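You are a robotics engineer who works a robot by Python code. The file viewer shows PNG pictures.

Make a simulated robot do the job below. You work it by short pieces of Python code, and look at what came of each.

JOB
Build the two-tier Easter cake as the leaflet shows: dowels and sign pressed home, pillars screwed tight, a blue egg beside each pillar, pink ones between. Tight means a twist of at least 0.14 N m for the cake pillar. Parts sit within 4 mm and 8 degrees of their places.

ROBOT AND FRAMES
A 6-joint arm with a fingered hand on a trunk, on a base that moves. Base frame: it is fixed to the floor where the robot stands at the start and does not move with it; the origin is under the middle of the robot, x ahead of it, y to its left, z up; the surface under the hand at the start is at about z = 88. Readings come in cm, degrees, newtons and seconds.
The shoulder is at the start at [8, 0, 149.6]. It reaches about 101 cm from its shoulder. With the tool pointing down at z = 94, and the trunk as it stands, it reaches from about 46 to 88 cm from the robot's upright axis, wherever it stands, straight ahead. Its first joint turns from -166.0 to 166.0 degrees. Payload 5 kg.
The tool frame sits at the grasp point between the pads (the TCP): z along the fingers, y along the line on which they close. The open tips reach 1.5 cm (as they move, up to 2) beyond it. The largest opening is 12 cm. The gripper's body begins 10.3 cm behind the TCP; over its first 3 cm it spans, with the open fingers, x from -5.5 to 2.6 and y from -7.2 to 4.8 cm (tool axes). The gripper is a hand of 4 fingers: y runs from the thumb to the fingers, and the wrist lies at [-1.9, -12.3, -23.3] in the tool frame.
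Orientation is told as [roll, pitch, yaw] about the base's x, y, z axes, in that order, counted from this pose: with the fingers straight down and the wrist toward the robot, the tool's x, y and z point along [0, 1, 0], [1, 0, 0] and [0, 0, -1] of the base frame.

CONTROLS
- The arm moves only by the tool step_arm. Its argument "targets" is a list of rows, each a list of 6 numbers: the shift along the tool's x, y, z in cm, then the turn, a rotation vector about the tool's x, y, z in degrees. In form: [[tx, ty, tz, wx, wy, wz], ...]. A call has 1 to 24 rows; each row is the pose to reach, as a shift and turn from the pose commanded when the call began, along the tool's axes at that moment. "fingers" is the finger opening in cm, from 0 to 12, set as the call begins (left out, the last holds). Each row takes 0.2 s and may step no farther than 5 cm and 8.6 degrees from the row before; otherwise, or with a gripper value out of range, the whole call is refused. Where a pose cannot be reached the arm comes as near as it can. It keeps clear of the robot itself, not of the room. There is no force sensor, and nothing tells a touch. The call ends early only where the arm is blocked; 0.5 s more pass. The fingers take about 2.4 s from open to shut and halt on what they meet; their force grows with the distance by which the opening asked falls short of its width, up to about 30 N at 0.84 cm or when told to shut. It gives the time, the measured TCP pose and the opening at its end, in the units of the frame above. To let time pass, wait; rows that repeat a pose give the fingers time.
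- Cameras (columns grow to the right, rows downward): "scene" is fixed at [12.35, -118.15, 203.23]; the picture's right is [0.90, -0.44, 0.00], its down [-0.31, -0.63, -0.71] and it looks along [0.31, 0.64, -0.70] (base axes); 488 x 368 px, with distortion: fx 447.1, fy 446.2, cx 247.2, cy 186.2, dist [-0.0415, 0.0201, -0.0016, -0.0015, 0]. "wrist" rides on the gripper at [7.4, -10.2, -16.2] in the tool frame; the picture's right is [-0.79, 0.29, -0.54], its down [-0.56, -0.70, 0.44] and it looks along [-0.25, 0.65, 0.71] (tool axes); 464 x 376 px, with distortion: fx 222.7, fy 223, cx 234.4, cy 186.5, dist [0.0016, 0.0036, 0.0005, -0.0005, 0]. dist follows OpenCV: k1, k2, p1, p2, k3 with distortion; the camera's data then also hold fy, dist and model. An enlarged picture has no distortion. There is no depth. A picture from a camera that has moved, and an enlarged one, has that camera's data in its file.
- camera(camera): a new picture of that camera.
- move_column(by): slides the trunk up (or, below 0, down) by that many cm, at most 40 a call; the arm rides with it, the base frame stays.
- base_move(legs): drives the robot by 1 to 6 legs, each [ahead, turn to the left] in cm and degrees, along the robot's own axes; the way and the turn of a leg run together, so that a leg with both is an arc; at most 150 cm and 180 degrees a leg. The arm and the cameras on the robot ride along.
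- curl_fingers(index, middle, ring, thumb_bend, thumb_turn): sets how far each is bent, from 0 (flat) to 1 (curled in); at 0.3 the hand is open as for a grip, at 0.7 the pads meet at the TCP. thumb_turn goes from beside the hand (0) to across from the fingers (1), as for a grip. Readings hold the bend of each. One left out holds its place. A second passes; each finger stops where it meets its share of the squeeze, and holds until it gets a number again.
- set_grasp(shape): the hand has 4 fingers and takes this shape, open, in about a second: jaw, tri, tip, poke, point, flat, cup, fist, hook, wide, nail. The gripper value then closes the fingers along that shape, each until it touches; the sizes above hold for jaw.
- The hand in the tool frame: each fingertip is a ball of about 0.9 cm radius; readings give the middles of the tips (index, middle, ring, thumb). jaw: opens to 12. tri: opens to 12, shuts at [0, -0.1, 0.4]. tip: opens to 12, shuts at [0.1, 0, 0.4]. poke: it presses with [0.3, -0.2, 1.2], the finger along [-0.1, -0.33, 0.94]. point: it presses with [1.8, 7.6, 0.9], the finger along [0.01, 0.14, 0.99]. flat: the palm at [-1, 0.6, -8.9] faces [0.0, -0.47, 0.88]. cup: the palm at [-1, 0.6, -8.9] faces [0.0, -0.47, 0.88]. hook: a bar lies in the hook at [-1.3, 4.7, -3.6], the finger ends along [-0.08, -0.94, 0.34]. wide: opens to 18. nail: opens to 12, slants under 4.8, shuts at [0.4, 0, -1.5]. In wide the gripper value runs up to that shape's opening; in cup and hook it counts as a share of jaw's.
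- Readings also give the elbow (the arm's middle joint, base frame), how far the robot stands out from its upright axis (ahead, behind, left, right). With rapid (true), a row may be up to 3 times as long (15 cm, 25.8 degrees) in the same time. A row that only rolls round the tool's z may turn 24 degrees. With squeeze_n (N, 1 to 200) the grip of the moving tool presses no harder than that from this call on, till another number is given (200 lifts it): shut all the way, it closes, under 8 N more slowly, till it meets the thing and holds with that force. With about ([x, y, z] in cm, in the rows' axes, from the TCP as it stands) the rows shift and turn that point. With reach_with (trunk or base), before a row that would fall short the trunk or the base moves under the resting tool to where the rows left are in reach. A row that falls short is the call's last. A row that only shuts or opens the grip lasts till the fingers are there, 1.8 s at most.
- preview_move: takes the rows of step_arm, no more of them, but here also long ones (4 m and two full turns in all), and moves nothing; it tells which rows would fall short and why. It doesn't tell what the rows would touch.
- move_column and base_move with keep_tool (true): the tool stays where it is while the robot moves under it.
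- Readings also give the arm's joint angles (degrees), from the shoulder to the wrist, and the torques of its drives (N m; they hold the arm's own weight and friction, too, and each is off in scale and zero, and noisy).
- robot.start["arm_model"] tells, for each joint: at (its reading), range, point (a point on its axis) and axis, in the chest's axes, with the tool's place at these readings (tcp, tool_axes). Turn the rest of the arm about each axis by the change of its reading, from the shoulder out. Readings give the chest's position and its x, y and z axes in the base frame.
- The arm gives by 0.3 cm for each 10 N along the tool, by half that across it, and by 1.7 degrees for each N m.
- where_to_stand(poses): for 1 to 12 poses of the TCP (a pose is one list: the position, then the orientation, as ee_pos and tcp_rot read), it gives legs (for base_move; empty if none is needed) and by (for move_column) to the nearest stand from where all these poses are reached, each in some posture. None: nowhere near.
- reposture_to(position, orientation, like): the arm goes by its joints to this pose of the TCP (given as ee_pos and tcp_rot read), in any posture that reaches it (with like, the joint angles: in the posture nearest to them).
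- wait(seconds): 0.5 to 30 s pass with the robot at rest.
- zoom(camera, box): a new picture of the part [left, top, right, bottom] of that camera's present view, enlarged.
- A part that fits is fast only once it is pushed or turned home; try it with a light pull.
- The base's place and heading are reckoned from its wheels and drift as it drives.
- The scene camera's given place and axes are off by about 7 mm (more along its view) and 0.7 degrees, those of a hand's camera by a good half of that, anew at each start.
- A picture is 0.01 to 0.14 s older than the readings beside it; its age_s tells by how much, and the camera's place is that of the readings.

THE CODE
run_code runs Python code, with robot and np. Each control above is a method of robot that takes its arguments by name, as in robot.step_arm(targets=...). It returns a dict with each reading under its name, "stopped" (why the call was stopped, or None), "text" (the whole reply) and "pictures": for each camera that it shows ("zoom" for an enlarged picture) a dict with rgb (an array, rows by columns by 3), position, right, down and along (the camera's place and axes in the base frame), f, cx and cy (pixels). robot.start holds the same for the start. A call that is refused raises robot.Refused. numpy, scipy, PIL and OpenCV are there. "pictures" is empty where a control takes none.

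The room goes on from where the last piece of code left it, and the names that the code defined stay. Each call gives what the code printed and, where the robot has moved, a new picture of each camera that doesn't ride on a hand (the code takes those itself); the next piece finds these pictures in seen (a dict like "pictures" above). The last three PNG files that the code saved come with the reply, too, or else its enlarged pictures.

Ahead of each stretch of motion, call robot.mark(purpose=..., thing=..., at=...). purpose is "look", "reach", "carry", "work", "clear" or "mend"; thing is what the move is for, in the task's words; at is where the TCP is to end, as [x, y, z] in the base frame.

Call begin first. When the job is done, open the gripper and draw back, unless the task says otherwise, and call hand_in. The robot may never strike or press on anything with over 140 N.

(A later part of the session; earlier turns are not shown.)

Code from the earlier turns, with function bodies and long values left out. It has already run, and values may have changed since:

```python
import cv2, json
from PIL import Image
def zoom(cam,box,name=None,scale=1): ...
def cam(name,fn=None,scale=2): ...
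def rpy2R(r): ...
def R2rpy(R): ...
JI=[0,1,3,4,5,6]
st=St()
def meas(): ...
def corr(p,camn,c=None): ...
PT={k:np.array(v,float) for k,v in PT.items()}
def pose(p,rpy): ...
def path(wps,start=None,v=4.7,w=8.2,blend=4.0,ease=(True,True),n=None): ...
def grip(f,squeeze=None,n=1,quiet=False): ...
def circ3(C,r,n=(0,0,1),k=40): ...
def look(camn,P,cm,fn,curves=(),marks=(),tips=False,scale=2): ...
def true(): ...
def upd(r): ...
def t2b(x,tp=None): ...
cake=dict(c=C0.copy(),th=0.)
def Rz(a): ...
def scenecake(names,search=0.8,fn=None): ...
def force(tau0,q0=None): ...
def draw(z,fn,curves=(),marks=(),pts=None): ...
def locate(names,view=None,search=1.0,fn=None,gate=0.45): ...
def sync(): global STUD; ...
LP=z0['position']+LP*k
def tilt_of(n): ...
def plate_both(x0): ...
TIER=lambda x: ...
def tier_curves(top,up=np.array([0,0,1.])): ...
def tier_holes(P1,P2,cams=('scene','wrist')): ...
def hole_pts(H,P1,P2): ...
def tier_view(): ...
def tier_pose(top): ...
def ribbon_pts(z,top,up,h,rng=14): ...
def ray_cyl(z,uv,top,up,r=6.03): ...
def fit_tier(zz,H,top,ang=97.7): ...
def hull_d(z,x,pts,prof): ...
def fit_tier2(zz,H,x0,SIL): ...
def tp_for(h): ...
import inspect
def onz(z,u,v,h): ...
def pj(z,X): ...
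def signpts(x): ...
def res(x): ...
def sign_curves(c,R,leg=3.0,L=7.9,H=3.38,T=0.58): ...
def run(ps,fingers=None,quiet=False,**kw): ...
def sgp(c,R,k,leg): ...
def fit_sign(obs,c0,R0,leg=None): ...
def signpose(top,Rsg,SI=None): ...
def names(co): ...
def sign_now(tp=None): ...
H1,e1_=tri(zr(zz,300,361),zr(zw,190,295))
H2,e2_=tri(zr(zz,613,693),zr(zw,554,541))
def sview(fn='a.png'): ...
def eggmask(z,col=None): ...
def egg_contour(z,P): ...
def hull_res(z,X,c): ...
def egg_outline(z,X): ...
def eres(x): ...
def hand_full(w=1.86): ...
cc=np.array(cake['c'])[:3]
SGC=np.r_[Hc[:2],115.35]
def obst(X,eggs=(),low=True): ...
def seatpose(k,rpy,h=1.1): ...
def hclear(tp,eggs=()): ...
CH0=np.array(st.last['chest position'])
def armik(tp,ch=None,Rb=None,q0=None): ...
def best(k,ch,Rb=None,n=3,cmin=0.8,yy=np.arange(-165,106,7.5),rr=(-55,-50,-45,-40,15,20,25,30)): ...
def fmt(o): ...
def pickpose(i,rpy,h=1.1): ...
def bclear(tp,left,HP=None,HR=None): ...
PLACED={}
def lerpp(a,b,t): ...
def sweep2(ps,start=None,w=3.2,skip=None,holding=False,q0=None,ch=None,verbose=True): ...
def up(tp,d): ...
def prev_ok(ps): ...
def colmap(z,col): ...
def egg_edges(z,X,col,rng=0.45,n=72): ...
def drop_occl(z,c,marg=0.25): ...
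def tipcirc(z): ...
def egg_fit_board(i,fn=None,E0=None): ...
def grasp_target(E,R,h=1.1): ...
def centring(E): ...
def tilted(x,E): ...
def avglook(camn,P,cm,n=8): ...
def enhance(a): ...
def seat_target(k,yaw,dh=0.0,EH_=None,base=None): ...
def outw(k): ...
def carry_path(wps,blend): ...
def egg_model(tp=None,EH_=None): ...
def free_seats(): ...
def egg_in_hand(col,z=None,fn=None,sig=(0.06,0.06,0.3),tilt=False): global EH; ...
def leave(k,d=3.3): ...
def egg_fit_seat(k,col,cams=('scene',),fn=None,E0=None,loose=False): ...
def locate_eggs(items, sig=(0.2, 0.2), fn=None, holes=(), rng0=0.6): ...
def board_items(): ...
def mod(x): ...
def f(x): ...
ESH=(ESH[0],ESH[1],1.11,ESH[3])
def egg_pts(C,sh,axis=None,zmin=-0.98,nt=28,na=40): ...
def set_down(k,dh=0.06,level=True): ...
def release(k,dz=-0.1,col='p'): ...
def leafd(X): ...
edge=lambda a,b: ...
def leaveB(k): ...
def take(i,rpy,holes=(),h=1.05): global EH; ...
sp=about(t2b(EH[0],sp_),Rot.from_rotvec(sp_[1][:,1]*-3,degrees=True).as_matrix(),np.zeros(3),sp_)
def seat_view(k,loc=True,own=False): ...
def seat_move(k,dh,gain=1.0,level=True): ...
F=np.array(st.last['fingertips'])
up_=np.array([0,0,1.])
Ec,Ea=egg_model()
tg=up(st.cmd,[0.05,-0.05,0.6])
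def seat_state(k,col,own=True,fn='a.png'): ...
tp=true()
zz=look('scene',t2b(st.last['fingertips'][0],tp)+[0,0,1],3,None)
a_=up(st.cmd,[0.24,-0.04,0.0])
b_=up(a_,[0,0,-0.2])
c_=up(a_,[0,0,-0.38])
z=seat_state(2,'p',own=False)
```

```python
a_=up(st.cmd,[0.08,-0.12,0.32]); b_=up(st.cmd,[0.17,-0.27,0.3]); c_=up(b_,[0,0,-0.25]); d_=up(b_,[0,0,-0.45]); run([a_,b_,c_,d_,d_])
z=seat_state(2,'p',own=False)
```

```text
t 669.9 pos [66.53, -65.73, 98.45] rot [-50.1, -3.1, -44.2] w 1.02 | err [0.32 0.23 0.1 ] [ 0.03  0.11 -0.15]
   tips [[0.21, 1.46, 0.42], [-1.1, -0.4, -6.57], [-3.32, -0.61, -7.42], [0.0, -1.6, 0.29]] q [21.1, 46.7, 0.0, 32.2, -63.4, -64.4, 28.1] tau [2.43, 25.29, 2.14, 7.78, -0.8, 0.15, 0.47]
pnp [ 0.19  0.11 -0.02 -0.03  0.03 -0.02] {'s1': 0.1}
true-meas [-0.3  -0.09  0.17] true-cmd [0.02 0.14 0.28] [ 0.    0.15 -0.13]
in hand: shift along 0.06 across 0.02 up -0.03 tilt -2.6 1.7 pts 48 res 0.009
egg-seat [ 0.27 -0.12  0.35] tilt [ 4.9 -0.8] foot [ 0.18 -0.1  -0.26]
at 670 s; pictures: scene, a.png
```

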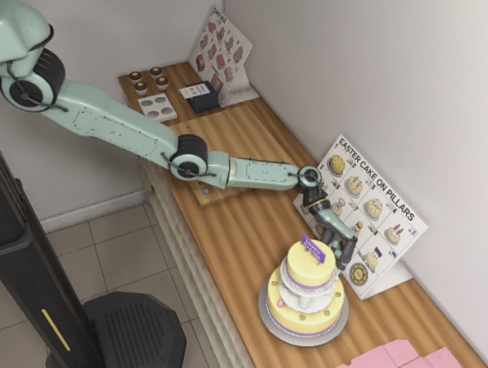

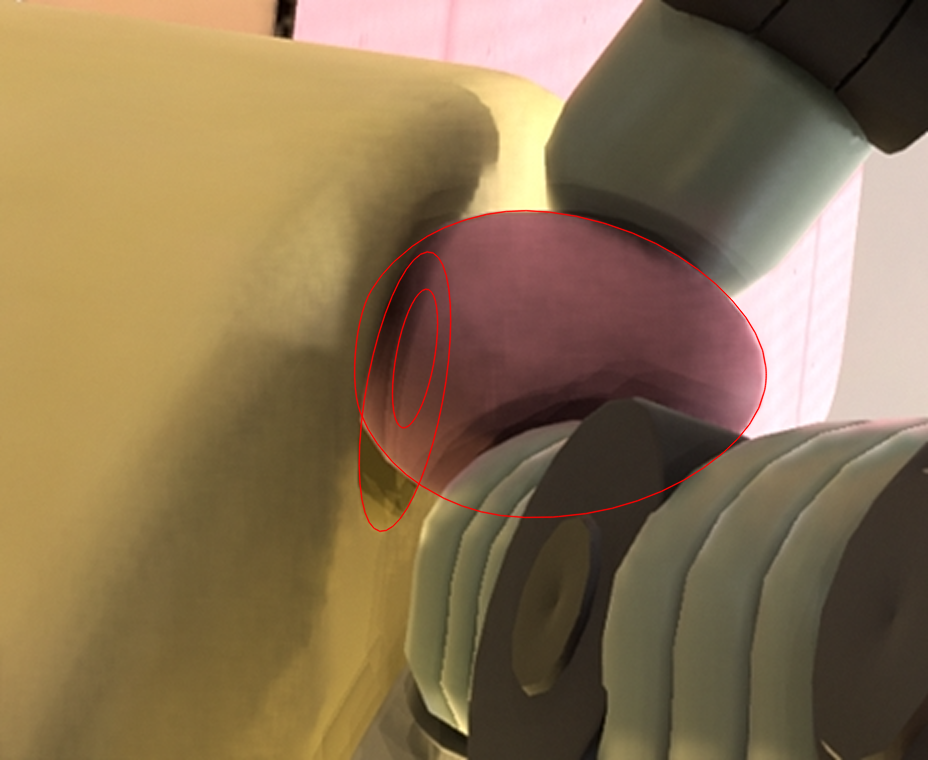

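```python
a_=up(st.cmd,[-0.13,0.0,-0.17]); run([a_,a_])
z=seat_state(2,'p',own=False,fn='b.png')
def release(k,dz=-0.1,col='p',w=2.8):
    if abs(dz)>0.01: run([up(st.cmd,[0,0,dz])],quiet=True)
    robot.mark(purpose='clear',thing=('pink' if col=='p' else 'blue')+' egg',at=(st.cmd[0]+outw(k)*3.3+[0,0,4]).round(1).tolist())
    grip(w,6)
    fs=[s_ for s_ in free_seats() if s_!='s%d'%k]
    if fs: locate(fs,fn='/tmp/m.jpg')
    S_=PT['s%d'%k]; Ec=np.r_[S_[:2],97.25]
    z=look('wrist',Ec,3,None); draw(z,'a.png',curves=[egg_outline(z,egg_pts(Ec,ESH,zmin=-0.37)),circ3(S_,0.86,np.array([0,0,1.]))])
    PLACED[k]=Ec
Ec,Ea=egg_model()
if (Ec-0.98*Ea-PT['s2'])[2]<-0.28: release(2,0,w=2.6)
```

```text
t 670.8 pos [66.41, -65.78, 98.41] rot [-50.1, -3.2, -44.2] w 0.93 | err [0.33 0.18 0.23] [-0.04  0.04 -0.15]
   tips [[0.17, 1.32, 0.61], [-1.13, -0.41, -6.7], [-3.24, -0.67, -7.56], [-0.12, -1.62, 0.32]] q [21.1, 46.9, 0.0, 31.6, -63.7, -64.1, 28.7] tau [0.92, 24.83, 1.56, 5.6, -0.24, 0.04, 0.5]
pnp [ 0.12  0.18 -0.05 -0.04  0.02 -0.02] {'s1': 0.1}
true-meas [-0.29 -0.07  0.04] true-cmd [0.04 0.11 0.28] [ 0.01 -0.   -0.2 ]
in hand: shift along -0.02 across -0.03 up 0.07 tilt -0.1 4.0 pts 43 res 0.007
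egg-seat [ 0.13 -0.15  0.25] tilt [7.4 2.1] foot [ 0.   -0.19 -0.35]
t 672.5 pos [66.55, -66.04, 98.1] rot [-50.1, -3.1, -44.1] w 2.83 | err [ 0.47 -0.08 -0.08] [ 0.03  0.11 -0.05]
   tips [[0.12, 2.2, 0.5], [-1.04, -0.37, -5.71], [-3.28, -0.79, -6.58], [0.18, -2.29, 0.3]] q [21.1, 47.0, 0.0, 31.2, -63.7, -63.9, 28.9] tau [1.66, 23.86, 1.28, 5.15, -0.52, -1.45, 0.18]
pnp [-0.02  0.17 -0.09 -0.04 -0.01 -0.  ] {'s1': 0.1}
true-meas [-0.16  0.18  0.18] true-cmd [0.31 0.1  0.1 ] [-0.   -0.02 -0.01]
at 672 s; pictures: scene, b.png, a.png
```

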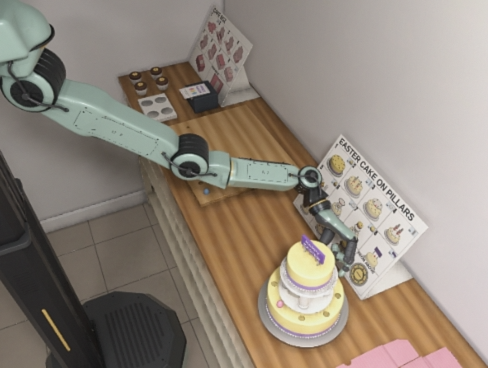

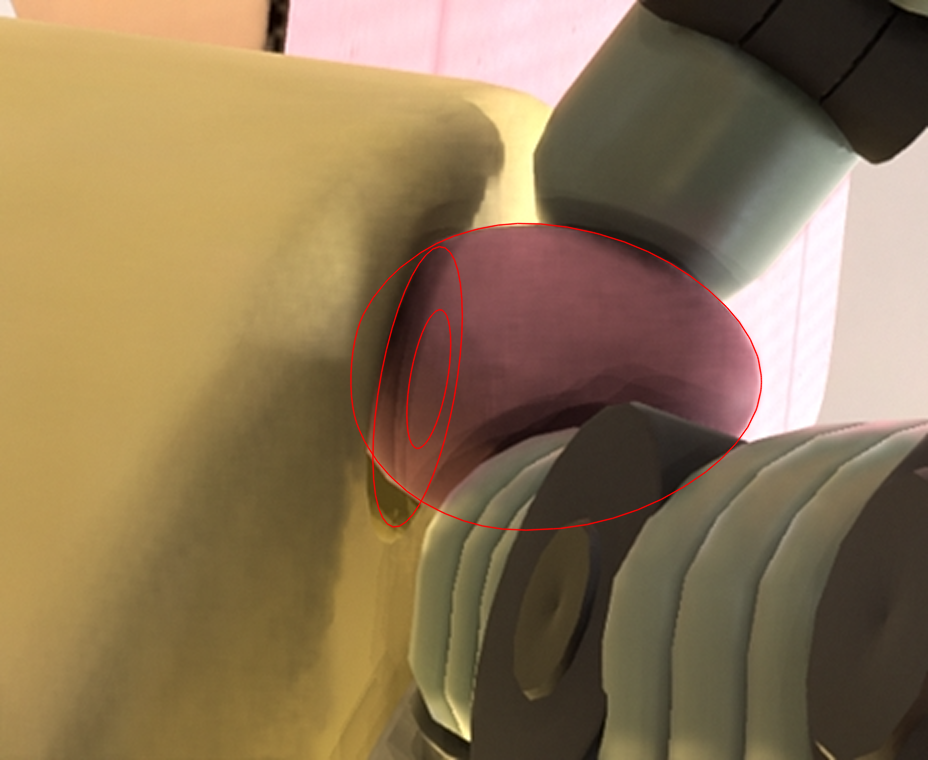

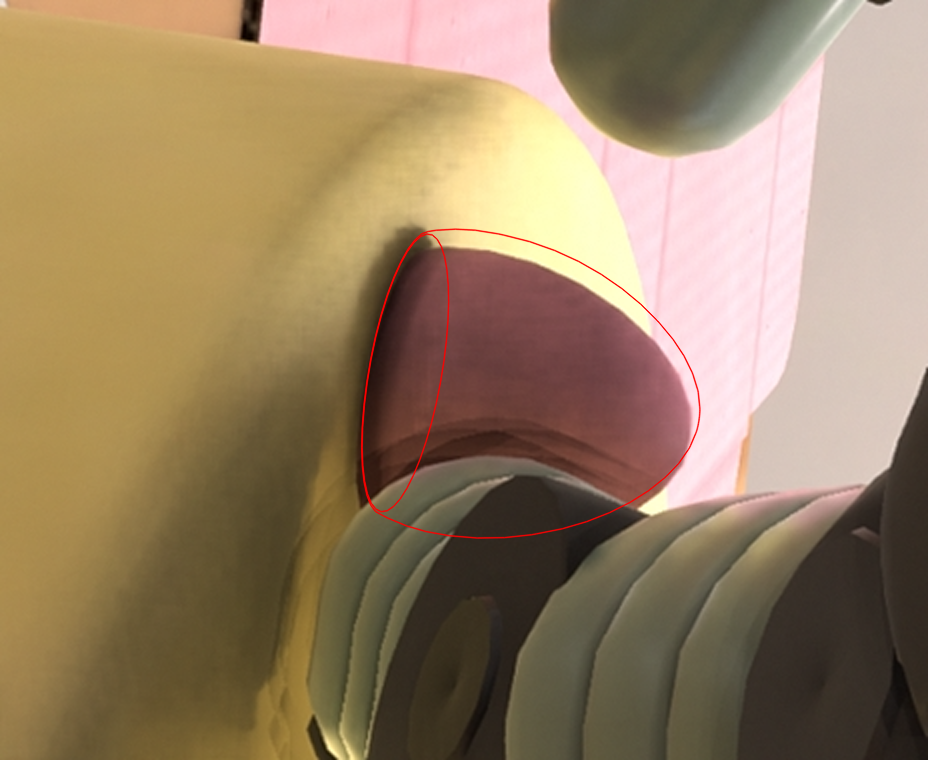

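```python
tp=true(); F=np.array(st.last['fingertips']); Bi,Bt_=[t2b(t,tp) for t in F[[0,3]]]
print('index',Bi.round(2),'thumb',Bt_.round(2),'r',np.linalg.norm(Bt_[:2]-cc[:2]).round(2),'to egg',np.linalg.norm((Bi-PLACED[2])[:2]).round(2),np.linalg.norm((Bt_-PLACED[2])[:2]).round(2))
print(force(np.array([0.3,25.8,7.8,-0.8,0.15,0.47])))
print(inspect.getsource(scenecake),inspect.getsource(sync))
zz=look('scene',cc+[0,0,4],15,'b.png',curves=[circ3(PT['s%d'%k],0.86,up_) for k in (3,4,5,7)]+[circ3(np.r_[cc[:2],97.3],7.5,up_),circ3(np.r_[56.92,-66.83,105.8],7.49,up_)],marks=[H1,H2])
z=look('wrist',Bt_,3.5,None); draw(z,'a.png',curves=[circ3(np.r_[cc[:2],h_],7.5,up_) for h_ in (96.88,97.3)]+tipcirc(z))
```

```text
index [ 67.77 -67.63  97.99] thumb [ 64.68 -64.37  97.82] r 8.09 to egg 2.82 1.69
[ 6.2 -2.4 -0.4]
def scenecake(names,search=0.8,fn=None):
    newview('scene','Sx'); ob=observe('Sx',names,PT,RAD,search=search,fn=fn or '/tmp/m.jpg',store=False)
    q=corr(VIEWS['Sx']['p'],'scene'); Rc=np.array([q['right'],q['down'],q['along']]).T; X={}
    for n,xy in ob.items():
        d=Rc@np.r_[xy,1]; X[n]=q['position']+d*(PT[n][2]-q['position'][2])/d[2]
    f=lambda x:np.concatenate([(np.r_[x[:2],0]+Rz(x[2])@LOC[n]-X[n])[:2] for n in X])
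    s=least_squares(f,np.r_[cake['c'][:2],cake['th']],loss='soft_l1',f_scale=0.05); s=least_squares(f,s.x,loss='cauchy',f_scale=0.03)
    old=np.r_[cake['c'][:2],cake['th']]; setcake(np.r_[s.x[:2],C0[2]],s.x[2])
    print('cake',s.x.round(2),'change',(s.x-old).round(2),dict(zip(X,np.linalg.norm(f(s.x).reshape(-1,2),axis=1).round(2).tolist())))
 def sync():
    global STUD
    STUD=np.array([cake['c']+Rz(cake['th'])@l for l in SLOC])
at 672 s; pictures: b.png, a.png
```

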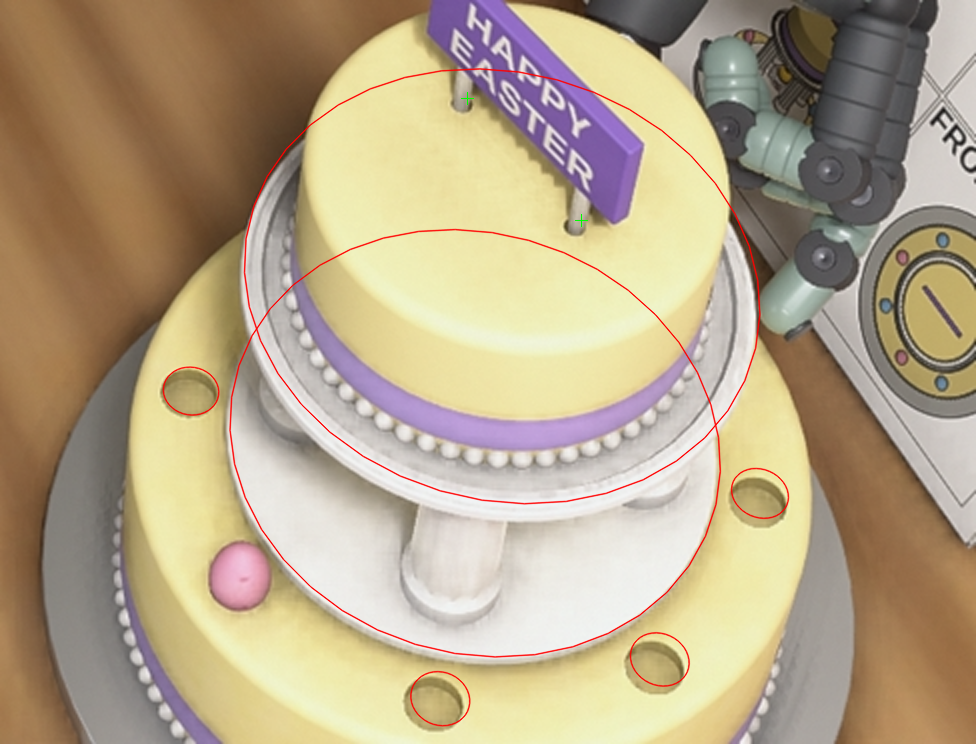

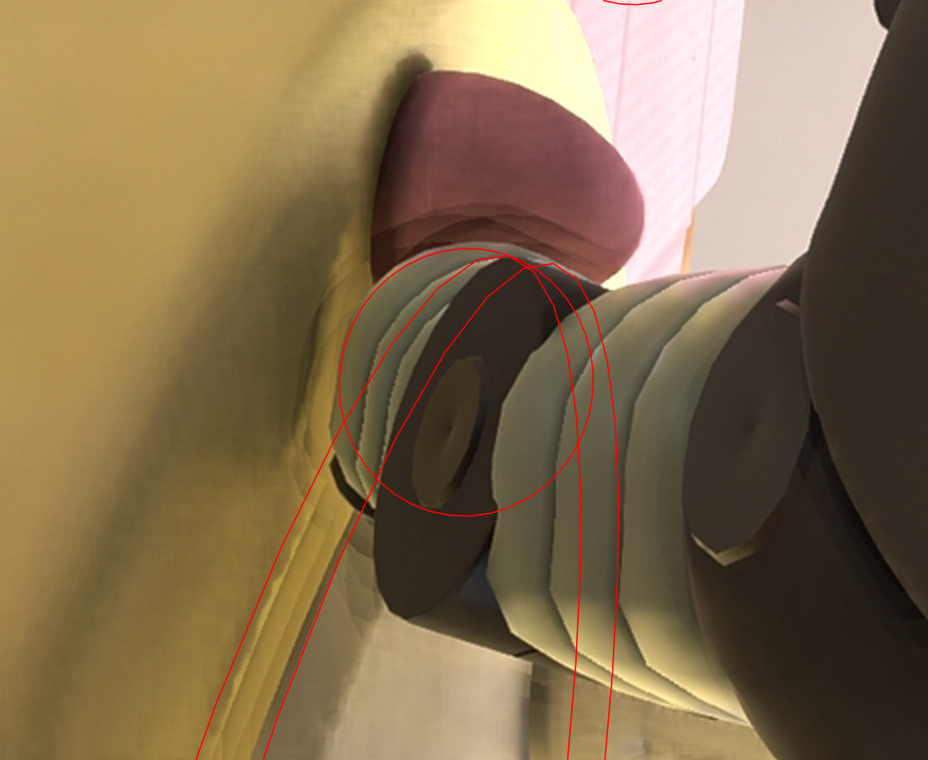

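```python
robot.mark(purpose='clear',thing='pink egg',at=(st.cmd[0]+[2,2,3.5]).round(1).tolist())
grip(1.95,6)
print(force(np.array([0.3,25.8,7.8,-0.8,0.15,0.47])))
scenecake(['s3','s4','s5','s7'],search=1.0); sync(); cc=np.array(cake['c'])
locate(['s1'],fn='/tmp/m.jpg')
tp=true(); F=np.array(st.last['fingertips']); Bi,Bt_=[t2b(t,tp) for t in F[[0,3]]]; PLACED[2]=np.r_[PT['s2'][:2],97.25]
print('index',Bi.round(2),'thumb',Bt_.round(2),'r',np.linalg.norm(Bt_[:2]-cc[:2]).round(2),'to egg',np.linalg.norm((Bi-PLACED[2])[:2]).round(2),np.linalg.norm((Bt_-PLACED[2])[:2]).round(2))
z=look('wrist',(Bt_+PLACED[2])/2,4,None); draw(z,'a.png',curves=[circ3(np.r_[cc[:2],h_],7.5,up_) for h_ in (96.88,97.3)]+[egg_outline(z,egg_pts(PLACED[2],ESH,zmin=-0.37))])
```

```text
t 673.4 pos [66.3, -65.86, 98.11] rot [-50.0, -3.1, -44.2] w 1.98 | err [ 0.22  0.1  -0.07] [ 0.11  0.04 -0.15]
   tips [[0.26, 1.86, 0.5], [-1.06, -0.37, -5.51], [-3.37, -0.83, -6.55], [-0.02, -1.77, 0.23]] q [21.1, 46.7, 0.0, 31.8, -63.5, -64.1, 28.6] tau [2.31, 25.85, 2.38, 8.15, -1.24, -0.32, 0.27]
[ 2.1  1.8 -1.1]
cake [ 56.8  -67.08   2.81] change [-0.2  -0.18 -0.81] {'s3': 0.01, 's4': 0.0, 's5': 0.01, 's7': 0.0}
pnp [-0.02  0.23 -0.1  -0.05 -0.01 -0.01] {'s1': 0.1}
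true-meas [-0.05  0.09  0.19] true-cmd [0.17 0.19 0.13] [ 0.04  0.15 -0.17]
index [ 67.45 -67.24  97.88] thumb [ 64.85 -64.68  98.08] r 8.4 to egg 2.28 1.49
at 673 s; pictures: scene, a.png
```

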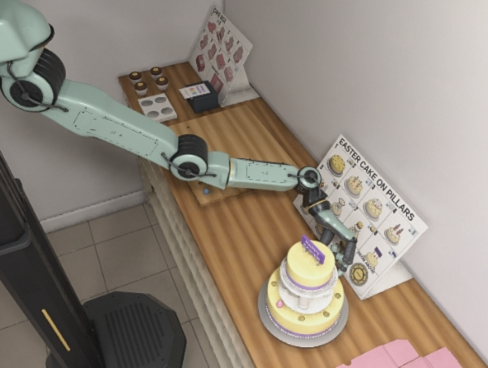

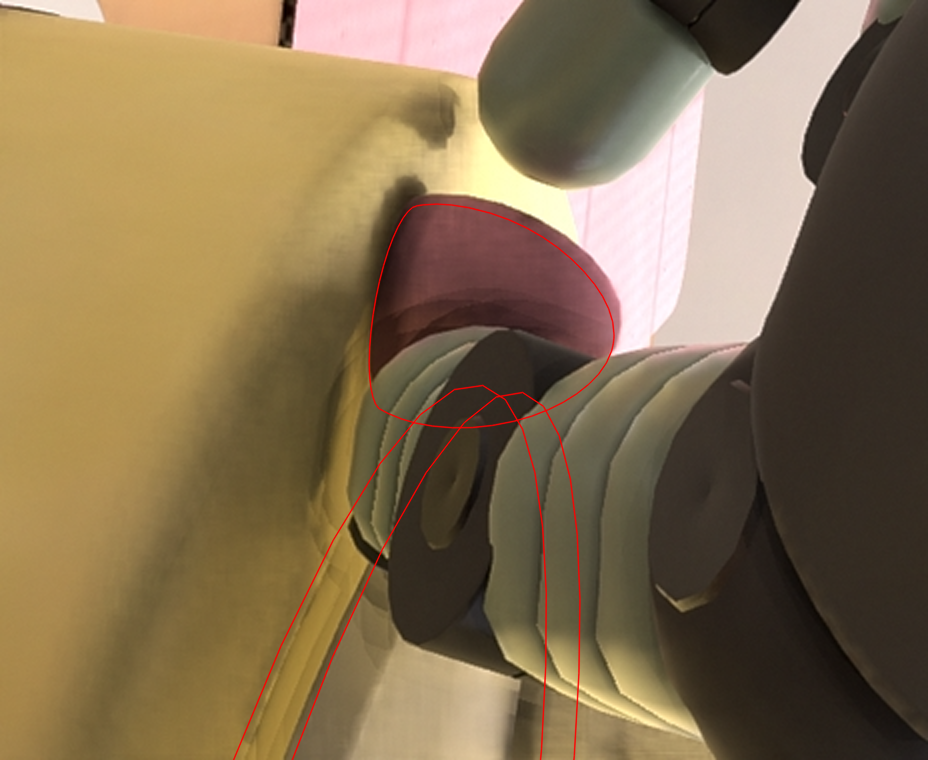

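```python
PIL=[cc[:2]+5.09*np.array([np.cos(np.radians(a-0.8)),np.sin(np.radians(a-0.8))]) for a in (52.7,142.7,-127.3,-37.3)]
for k in PLACED: PLACED[k]=np.r_[PT['s%d'%k][:2],97.25]
SGC=SGC+[-0.2,-0.18,0]
a_=up(st.cmd,[-0.03,0.03,0.35]); b_=up(st.cmd,[-0.12,0.12,0.8])
run([a_,b_],quiet=True)
NEUT=pose([54,-34,103],[-10,-3,-5])
ps0=path([up(st.cmd,[0.3,0.4,0.9])],v=0.9,ease=(True,False))
ps=ps0+path([up(st.cmd,[2.8,2.5,2.2]),pose([68,-55,102],[-47,-3,-35]),NEUT],start=ps0[-1],ease=(False,True),blend=[1.5,5])
o,q=sweep2(ps,w=2.6); print(o[:,0].round(1)); assert prev_ok(ps) and o[2:,0].min()>0.8
run(ps,fingers=2.8)
s=corr(cam('scene','a.png'),'scene'); s['scale']=2
w=cam('wrist','b.png')
```

```text
rows 12 cake 0.1@0 board 99.0@0 ikerr 0.02 margin 21@11 arm 10.7 maxdq 17 elbow z 109 q [ 16.   0. 126.  -0. -85. -15.]
[ 0.1  0.2  1.3  4.2  6.5  8.1 10.1 11.7 13.8 14.9 15.1 15.2]
every row is in reach
t 677.4 pos [54.23, -34.02, 103.03] rot [-10.1, -2.7, -5.0] w 2.67 | err [ 0.23 -0.02  0.03] [-0.07  0.31 -0.  ]
   tips [[0.13, 2.3, 0.52], [-1.06, -0.37, -5.51], [-3.3, -0.79, -6.63], [0.01, -2.37, 0.4]] q [16.3, 0.7, 0.0, 125.1, -0.2, -85.0, -15.2] tau [-0.13, 11.79, 2.32, 8.4, 0.27, 1.22, 0.3]
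at 677 s; pictures: scene, a.png, b.png
```

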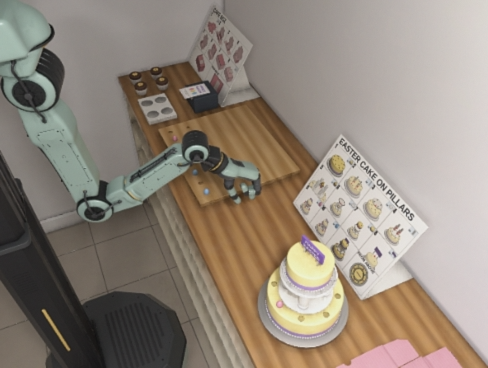

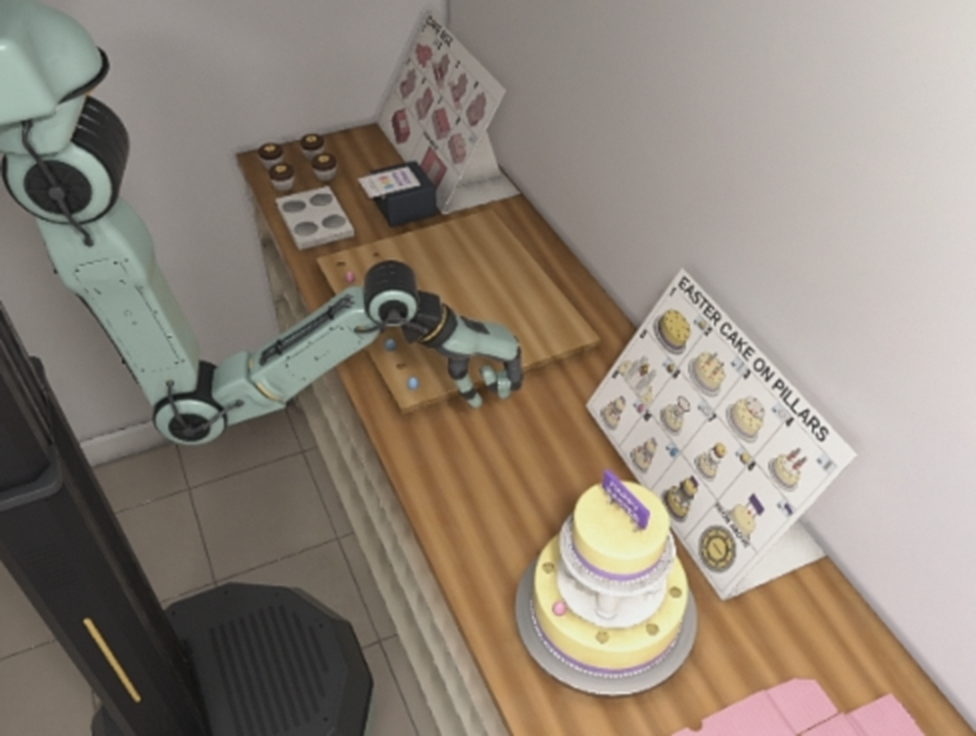

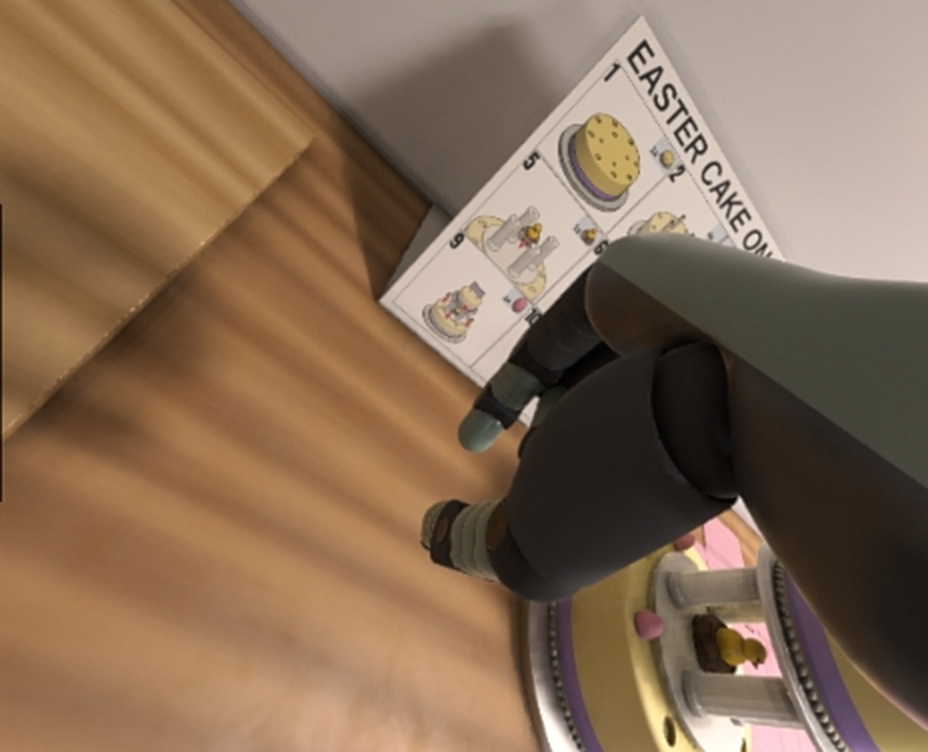

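```python
ims=[]
for k in (0,2):
    z=look('wrist',PLACED[k]+[0,0,0.5],3,None); draw(z,'/tmp/t.jpg',curves=[egg_outline(z,egg_pts(PLACED[k],ESH,zmin=-0.37))]); ims.append(cv2.resize(np.array(Image.open('/tmp/t.jpg')),(696,570)))
Image.fromarray(np.hstack(ims)).save('a.png')
for u in [(305,452),(432,734),(370,600)]: print('cabinet foot',onz(s,*u,0).round(1))
for u in [(352,623),(372,680),(290,590),(232,584),(170,605)]: print('base',[ (onz(s,*u,h_)[:2]-[0.65,-20.8]).round(1).tolist() for h_ in (10,20,28)])
zf=zoom('scene',[30,215,270,368],'b.png',scale=2)
for by in (-47,-50):
  for bx in (0.3,-0.7):
    ch=np.array([bx,by,CH0[2]]); s_=''
    for nm,tp,q0 in [('egg1',pickpose(1,[20,-3,7]),[-50,20,70,0,-70,40]),('egg1 up',up(pickpose(1,[20,-3,7]),[0,0,5]),[-50,20,70,0,-70,40]),('s4',seatpose(4,[20,-3,5]),None),('s3',seatpose(3,[20,-3,50]),None),('s3 up',up(seatpose(3,[20,-3,50]),outw(3)*3+[0,0,3]),None),('s1',seatpose(1,[-49,-3,-37]),[0,20,80,-58,-89,15]),('s7',seatpose(7,[-49,-3,53]),None),('s7A',seatpose(7,[20,-3,-127]),[20,0,120,-40,-90,90]),('s5',seatpose(5,[20,-3,-38]),None)]:
        q,e,m,ac,W=armik(tp,ch,q0=None if q0 is None else np.array(q0,float)); s_+=' %s e%.1f m%d |'%(nm,e,m)
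    print(bx,by,s_)
```

```text
cabinet foot [37.5 55.4  0. ]
cabinet foot [ 38.3 -37.8   0. ]
cabinet foot [37.6  1.1  0. ]
base [[29.7, 12.0], [28.8, 6.3], [28.1, 1.8]]
base [[29.0, -3.6], [28.1, -8.4], [27.4, -12.3]]
base [[19.0, 27.0], [18.7, 20.5], [18.4, 15.4]]
base [[6.6, 34.7], [6.9, 27.8], [7.1, 22.4]]
base [[-8.5, 35.3], [-7.4, 28.4], [-6.6, 22.9]]
0.3 -47  egg1 e0.0 m49 | egg1 up e0.0 m56 | s4 e0.0 m24 | s3 e0.2 m12 | s3 up e1.8 m14 | s1 e0.0 m21 | s7 e0.0 m25 | s7A e1.2 m0 | s5 e0.0 m34 |
-0.7 -47  egg1 e0.0 m47 | egg1 up e0.0 m57 | s4 e0.0 m25 | s3 e1.1 m0 | s3 up e2.4 m14 | s1 e0.0 m22 | s7 e0.0 m26 | s7A e1.1 m0 | s5 e0.0 m35 |
0.3 -50  egg1 e0.0 m37 | egg1 up e0.0 m50 | s4 e0.0 m24 | s3 e0.0 m16 | s3 up e0.1 m10 | s1 e0.0 m19 | s7 e0.0 m23 | s7A e2.9 m0 | s5 e0.0 m31 |
-0.7 -50  egg1 e0.0 m34 | egg1 up e0.0 m48 | s4 e0.0 m25 | s3 e0.0 m19 | s3 up e1.1 m0 | s1 e0.0 m20 | s7 e0.0 m24 | s7A e2.7 m0 | s5 e0.0 m32 |
at 677 s; pictures: a.png, b.png
```

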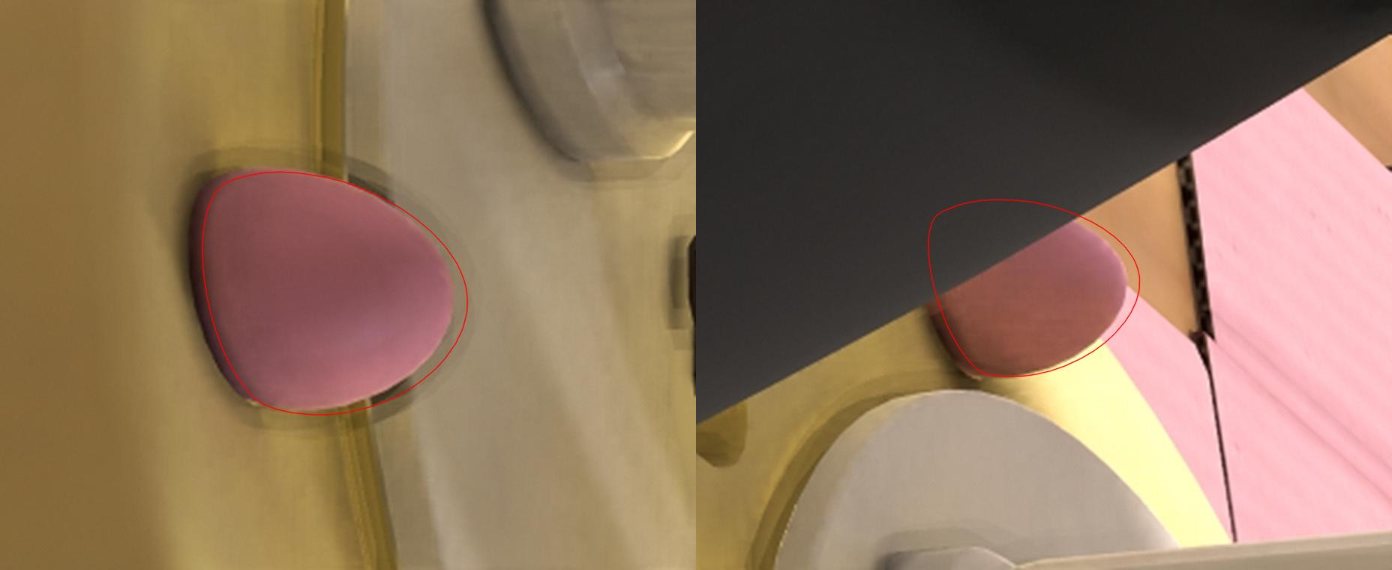

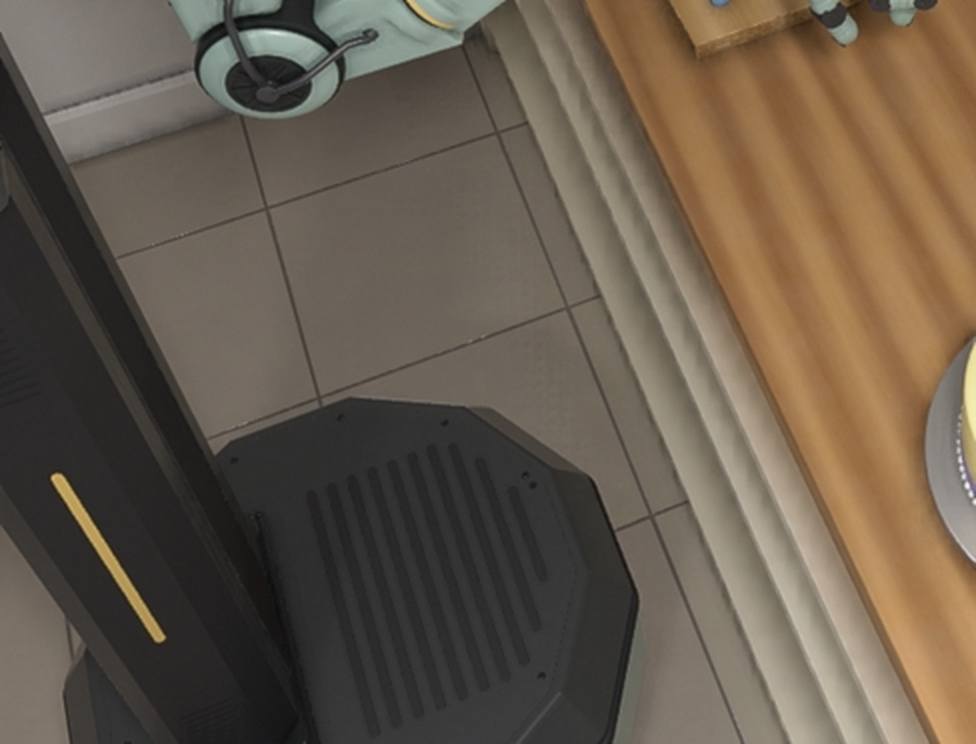

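```python
for by in (-51,-53,-55):
    ch=np.array([0.3,by,CH0[2]]); s_=''
    for nm,tp,q0 in [('egg1',pickpose(1,[20,-3,7]),[-50,20,70,0,-70,40]),('egg2',pickpose(2,[20,-3,20]),[-50,20,70,0,-70,40]),('s4',seatpose(4,[20,-3,3]),None),('s3',seatpose(3,[20,-3,46]),None),('s3 up',up(seatpose(3,[20,-3,42]),outw(3)*1.5+[-2,-2,3.5]),None),('s1',seatpose(1,[-49,-3,-33]),[0,20,80,-58,-89,15]),('s7',seatpose(7,[-49,-3,55]),None),('s5',seatpose(5,[20,-3,-38]),None)]:
        q,e,m,ac,W=armik(tp,ch,q0=None if q0 is None else np.array(q0,float)); s_+=' %s e%.1f m%d q3 %d|'%(nm,e,m,q[2])
    print(by,s_)
q=np.array(st.last['joint angles'])[JI]
for by,hd in [(-20.8,-30),(-20.8,-60),(-20.8,-90),(-36,-90),(-52,-90),(-52,-60),(-52,-30),(-52,0)]:
    q,e,m,ac,W=armik(meas(),np.array([0.3,by,CH0[2]]),Rz(hd),q); print(by,hd,q.round(0),round(e,2),round(m),'elbow',W[2].round(0),'arm',round(ac))
print(robot.where_to_stand(poses=[np.r_[tp[0],R2rpy(tp[1])].tolist() for tp in (seatpose(3,[20,-3,46]),seatpose(7,[-49,-3,55]),seatpose(1,[-49,-3,-33]),seatpose(5,[20,-3,-38]),pickpose(1,[20,-3,7]))])['text'])
```

```text
-51  egg1 e0.0 m32 q3 34| egg2 e0.0 m56 q3 58| s4 e0.0 m25 q3 87| s3 e0.0 m16 q3 43| s3 up e0.0 m12 q3 50| s1 e0.0 m21 q3 75| s7 e0.0 m23 q3 123| s5 e0.0 m30 q3 116|
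-53  egg1 e0.2 m11 q3 13| egg2 e0.0 m50 q3 52| s4 e0.0 m26 q3 90| s3 e0.0 m15 q3 48| s3 up e0.0 m11 q3 55| s1 e0.0 m19 q3 74| s7 e0.0 m22 q3 124| s5 e0.0 m28 q3 118|
-55  egg1 e2.3 m24 q3 26| egg2 e0.0 m42 q3 44| s4 e0.0 m26 q3 92| s3 e0.0 m14 q3 53| s3 up e0.0 m10 q3 59| s1 e0.0 m18 q3 72| s7 e0.0 m21 q3 125| s5 e0.0 m27 q3 119|
-20.8 -30 [-20.   1. 125.  -5. -85.  -9.] 0.0 22 elbow [ 12. -26. 109.] arm 26
-20.8 -60 [-55.   4. 121.  -8. -85.  -5.] 0.0 26 elbow [ 11. -28. 109.] arm 26
-20.8 -90 [-87.   9. 114. -10. -84.  -3.] 0.0 31 elbow [ 11. -29. 110.] arm 26
-36 -90 [-108.   12.  111.  -22.  -88.   14.] 0.0 27 elbow [ 12. -40. 111.] arm 27
-52 -90 [-126.   21.   97.  -31.  -91.   29.] 0.0 24 elbow [ 15. -49. 113.] arm 26
-52 -60 [-97.  16. 104. -32. -94.  29.] 0.01 21 elbow [ 16. -50. 112.] arm 25
-52 -30 [-67.  11. 112. -32. -95.  28.] 0.02 20 elbow [ 17. -49. 110.] arm 24
-52 0 [-33.   7. 117. -30. -95.  24.] 0.0 20 elbow [ 16. -47. 110.] arm 24
legs: [[0.0, -90.0], [30.0, 0.0], [0.0, 90.0]]
by: -10.0
at 677 s; pictures: scene
```

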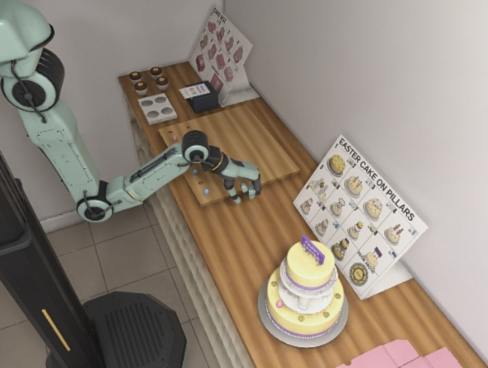

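```python
robot.mark(purpose='reach',thing='pink egg',at=pickpose(1,[20,-3,7])[0].round(1).tolist())
r=upd(robot.base_move(legs=[[0,-89.6],[29.2,0],[0,90]],keep_tool=True)); print(r['text']); st.cmd=meas()
```

```text
clock: 695.3
ee_pos: [54.41, -33.22, 103.05]
tcp_rot: [-10.1, -2.8, -3.8]
gripper_width: 2.67
shape: tip
bend: [0.6, 0.93, 0.95, 0.61, 1.0]
fingertips: [[0.13, 2.3, 0.52], [-1.06, -0.37, -5.51], [-3.3, -0.79, -6.63], [0.01, -2.37, 0.4]]
joint angles: [-118.2, 16.5, 0.0, 104.1, -27.2, -88.9, 21.4]
joint torques: [-0.13, 17.15, 1.61, 9.4, -0.5, 1.01, 0.22]
elbow: [13.53, -44.63, 111.76]
trunk travel left (down, up): [-77.6, 6.4]
robot x, y, heading: [0.33, -43.97, -89.8]
stands out: [29.6, 29.6, 59.6, 33.8]
chest position: [0.23, -44.02, 149.56]
chest axes: [[-0.0009, -1.0, 0.0002], [1.0, -0.0009, -0.0002], [0.0002, 0.0002, 1.0]]
cut short: leg 2
at 695 s; pictures: scene
```

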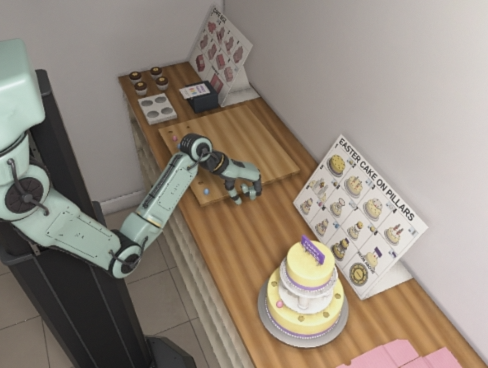

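```python
print(r['stopped'],[k for k in r.keys()])
for d_ in (1,3,6,9):
    print(d_,end=' '); prev_ok([up(st.cmd,[0,d_,0])])
zf=zoom('scene',[0,190,236,368],'b.png',scale=2)
```

```text
None ['stopped', 'text', 'clock', 'ee_pos', 'tcp_rot', 'gripper_width', 'shape', 'bend', 'fingertips', 'joint angles', 'joint torques', 'elbow', 'trunk travel left (down, up)', 'robot x, y, heading', 'stands out', 'chest position', 'chest axes', 'cut short', 'pictures']
1 every row is in reach
3 every row is in reach
6 would fall short: row 1 (row 1: the arm would meet the robot's body; short by 2.8 cm and 0.0 degrees; no clear posture reaches the last pose from here; it does with the base -10.0 cm ahead and 0.0 to the left; it does with the tool turned by [1.0, 15.0, -3.0] degrees about the base axes; with reach_with the robot looks for a place from which the rows are in reach)
9 would fall short: row 1 (row 1: the arm would meet the robot's body; short by 5.8 cm and 0.0 degrees; no clear posture reaches the last pose from here; it does with the base -10.0 cm ahead and 0.0 to the left; it does with the tool turned by [1.0, 15.0, -3.0] degrees about the base axes; with reach_with the robot looks for a place from which the rows are in reach)
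at 695 s; pictures: scene, b.png
```

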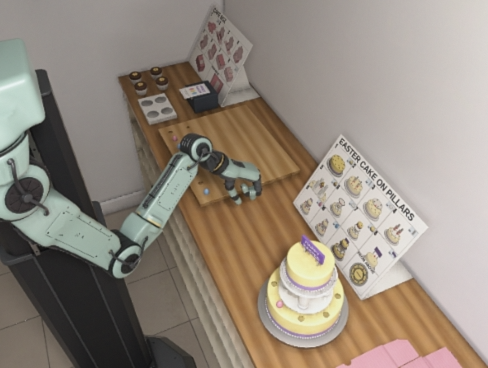

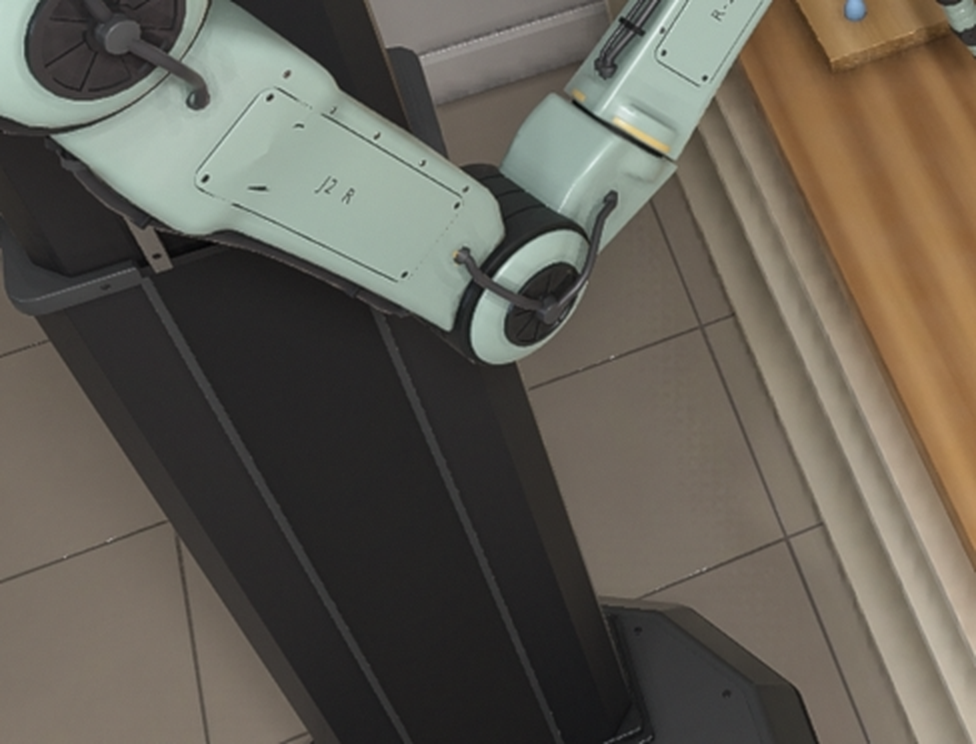

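```python
r=upd(robot.base_move(legs=[[6.0,0]])); print(r['stopped'],r.get('cut short'),r['robot x, y, heading'],r['ee_pos'])
r=upd(robot.base_move(legs=[[0,89.8]],keep_tool=True)); print(r['text']); st.cmd=meas()
w=cam('wrist','a.png')
```

```text
None None [0.22, -50.0, -90.1] [54.52, -39.61, 103.05]
clock: 709.8
ee_pos: [54.82, -40.82, 102.94]
tcp_rot: [-10.0, -3.1, -5.4]
gripper_width: 2.67
shape: tip
bend: [0.6, 0.93, 0.95, 0.61, 1.0]
fingertips: [[0.13, 2.3, 0.52], [-1.06, -0.37, -5.51], [-3.3, -0.79, -6.63], [0.01, -2.37, 0.4]]
joint angles: [-23.1, 2.6, 0.0, 122.6, -24.4, -90.9, 15.6]
joint torques: [-0.84, 12.39, 1.94, 7.52, -0.46, 1.15, 0.26]
elbow: [13.52, -48.16, 109.02]
trunk travel left (down, up): [-77.6, 6.4]
robot x, y, heading: [-0.05, -49.87, -2.1]
stands out: [59.6, 29.6, 33.8, 33.8]
chest position: [0.22, -50.07, 149.75]
chest axes: [[0.9995, -0.0317, 0.0001], [0.0317, 0.9995, 0.0], [-0.0001, 0.0, 1.0]]
at 710 s; pictures: scene, a.png
```

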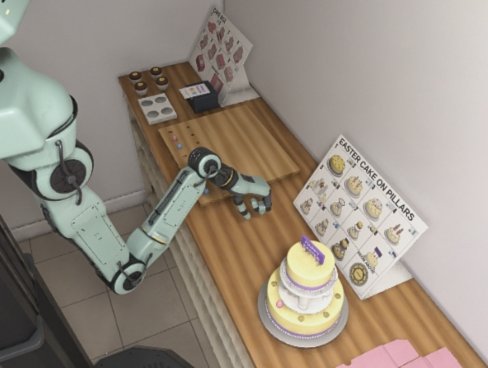

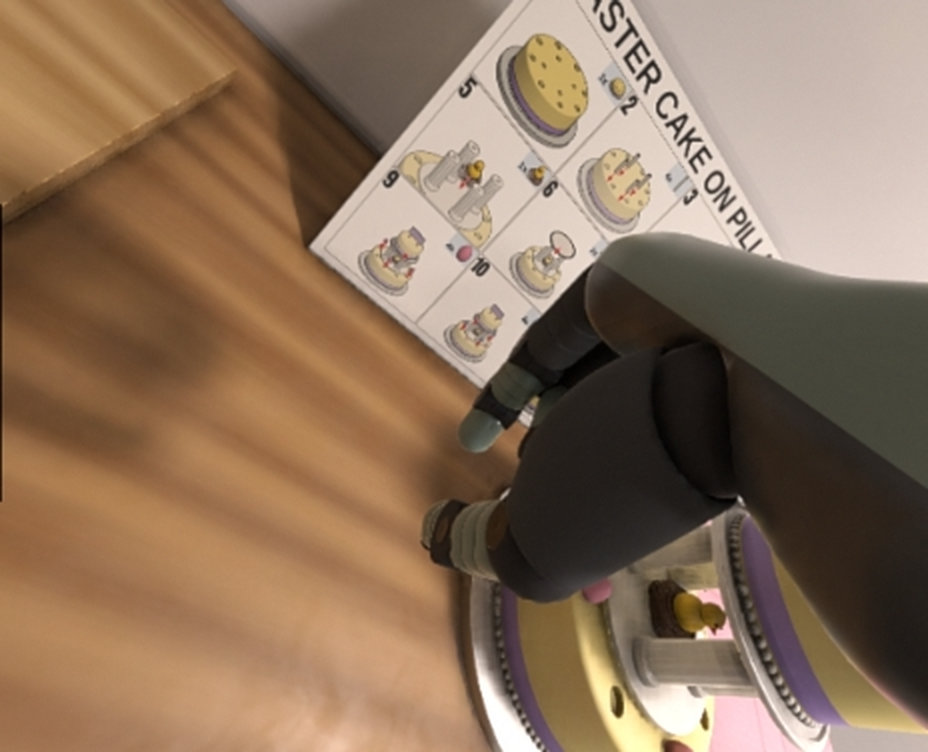

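```python
DREG=[np.eye(3),np.zeros(3)]
_cam0,_zoom0,_upd0=cam,zoom,upd
def _fixpic(p):
    q=dict(p); q['position']=DREG[0]@np.array(p['position'])+DREG[1]
    for k in ('right','down','along'): q[k]=DREG[0]@np.array(p[k])
    return q
def cam(name,fn=None,scale=2):
    p=_cam0(name,fn,scale); return _fixpic(p) if name=='wrist' else p
def zoom(cam,box,name=None,scale=1):
    p=_zoom0(cam,box,name,scale); return _fixpic(p) if cam=='wrist' else p
def upd(r):
    st.raw=r; r=dict(r); r['ee_pos']=(DREG[0]@np.array(r['ee_pos'])+DREG[1]).round(3).tolist(); r['tcp_rot']=R2rpy(DREG[0]@rpy2R(r['tcp_rot'])).round(2).tolist()
    r['chest position']=(DREG[0]@np.array(r['chest position'])+DREG[1]).tolist(); r['chest axes']=(np.array(r['chest axes'])@DREG[0].T).tolist()
    return _upd0(r)
upd(r)
def overlay_cake(fn,P=None,cm=12):
    z=look('wrist',np.array([52,-62,97.]) if P is None else P,cm,None)
    draw(z,fn,curves=[circ3(PT['s%d'%k],0.86,up_) for k in range(8) if k not in PLACED]+[egg_outline(z,egg_pts(E_,ESH,zmin=-0.37)) for E_ in PLACED.values()]+[circ3(np.r_[cc[:2],97.3],7.5,up_)]); return z
z=overlay_cake('a.png')
zz=look('scene',meas()[0],5,'b.png',tips=True)
zl=corr(cam('wrist'),'wrist'); zl['scale']=2; draw(zl,'c.png',curves=[edge(LP[3],LP[2]),edge(LP[0],LP[1]),edge(LP[0],LP[3])])
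```

```text
at 710 s; pictures: a.png, b.png, c.png
```

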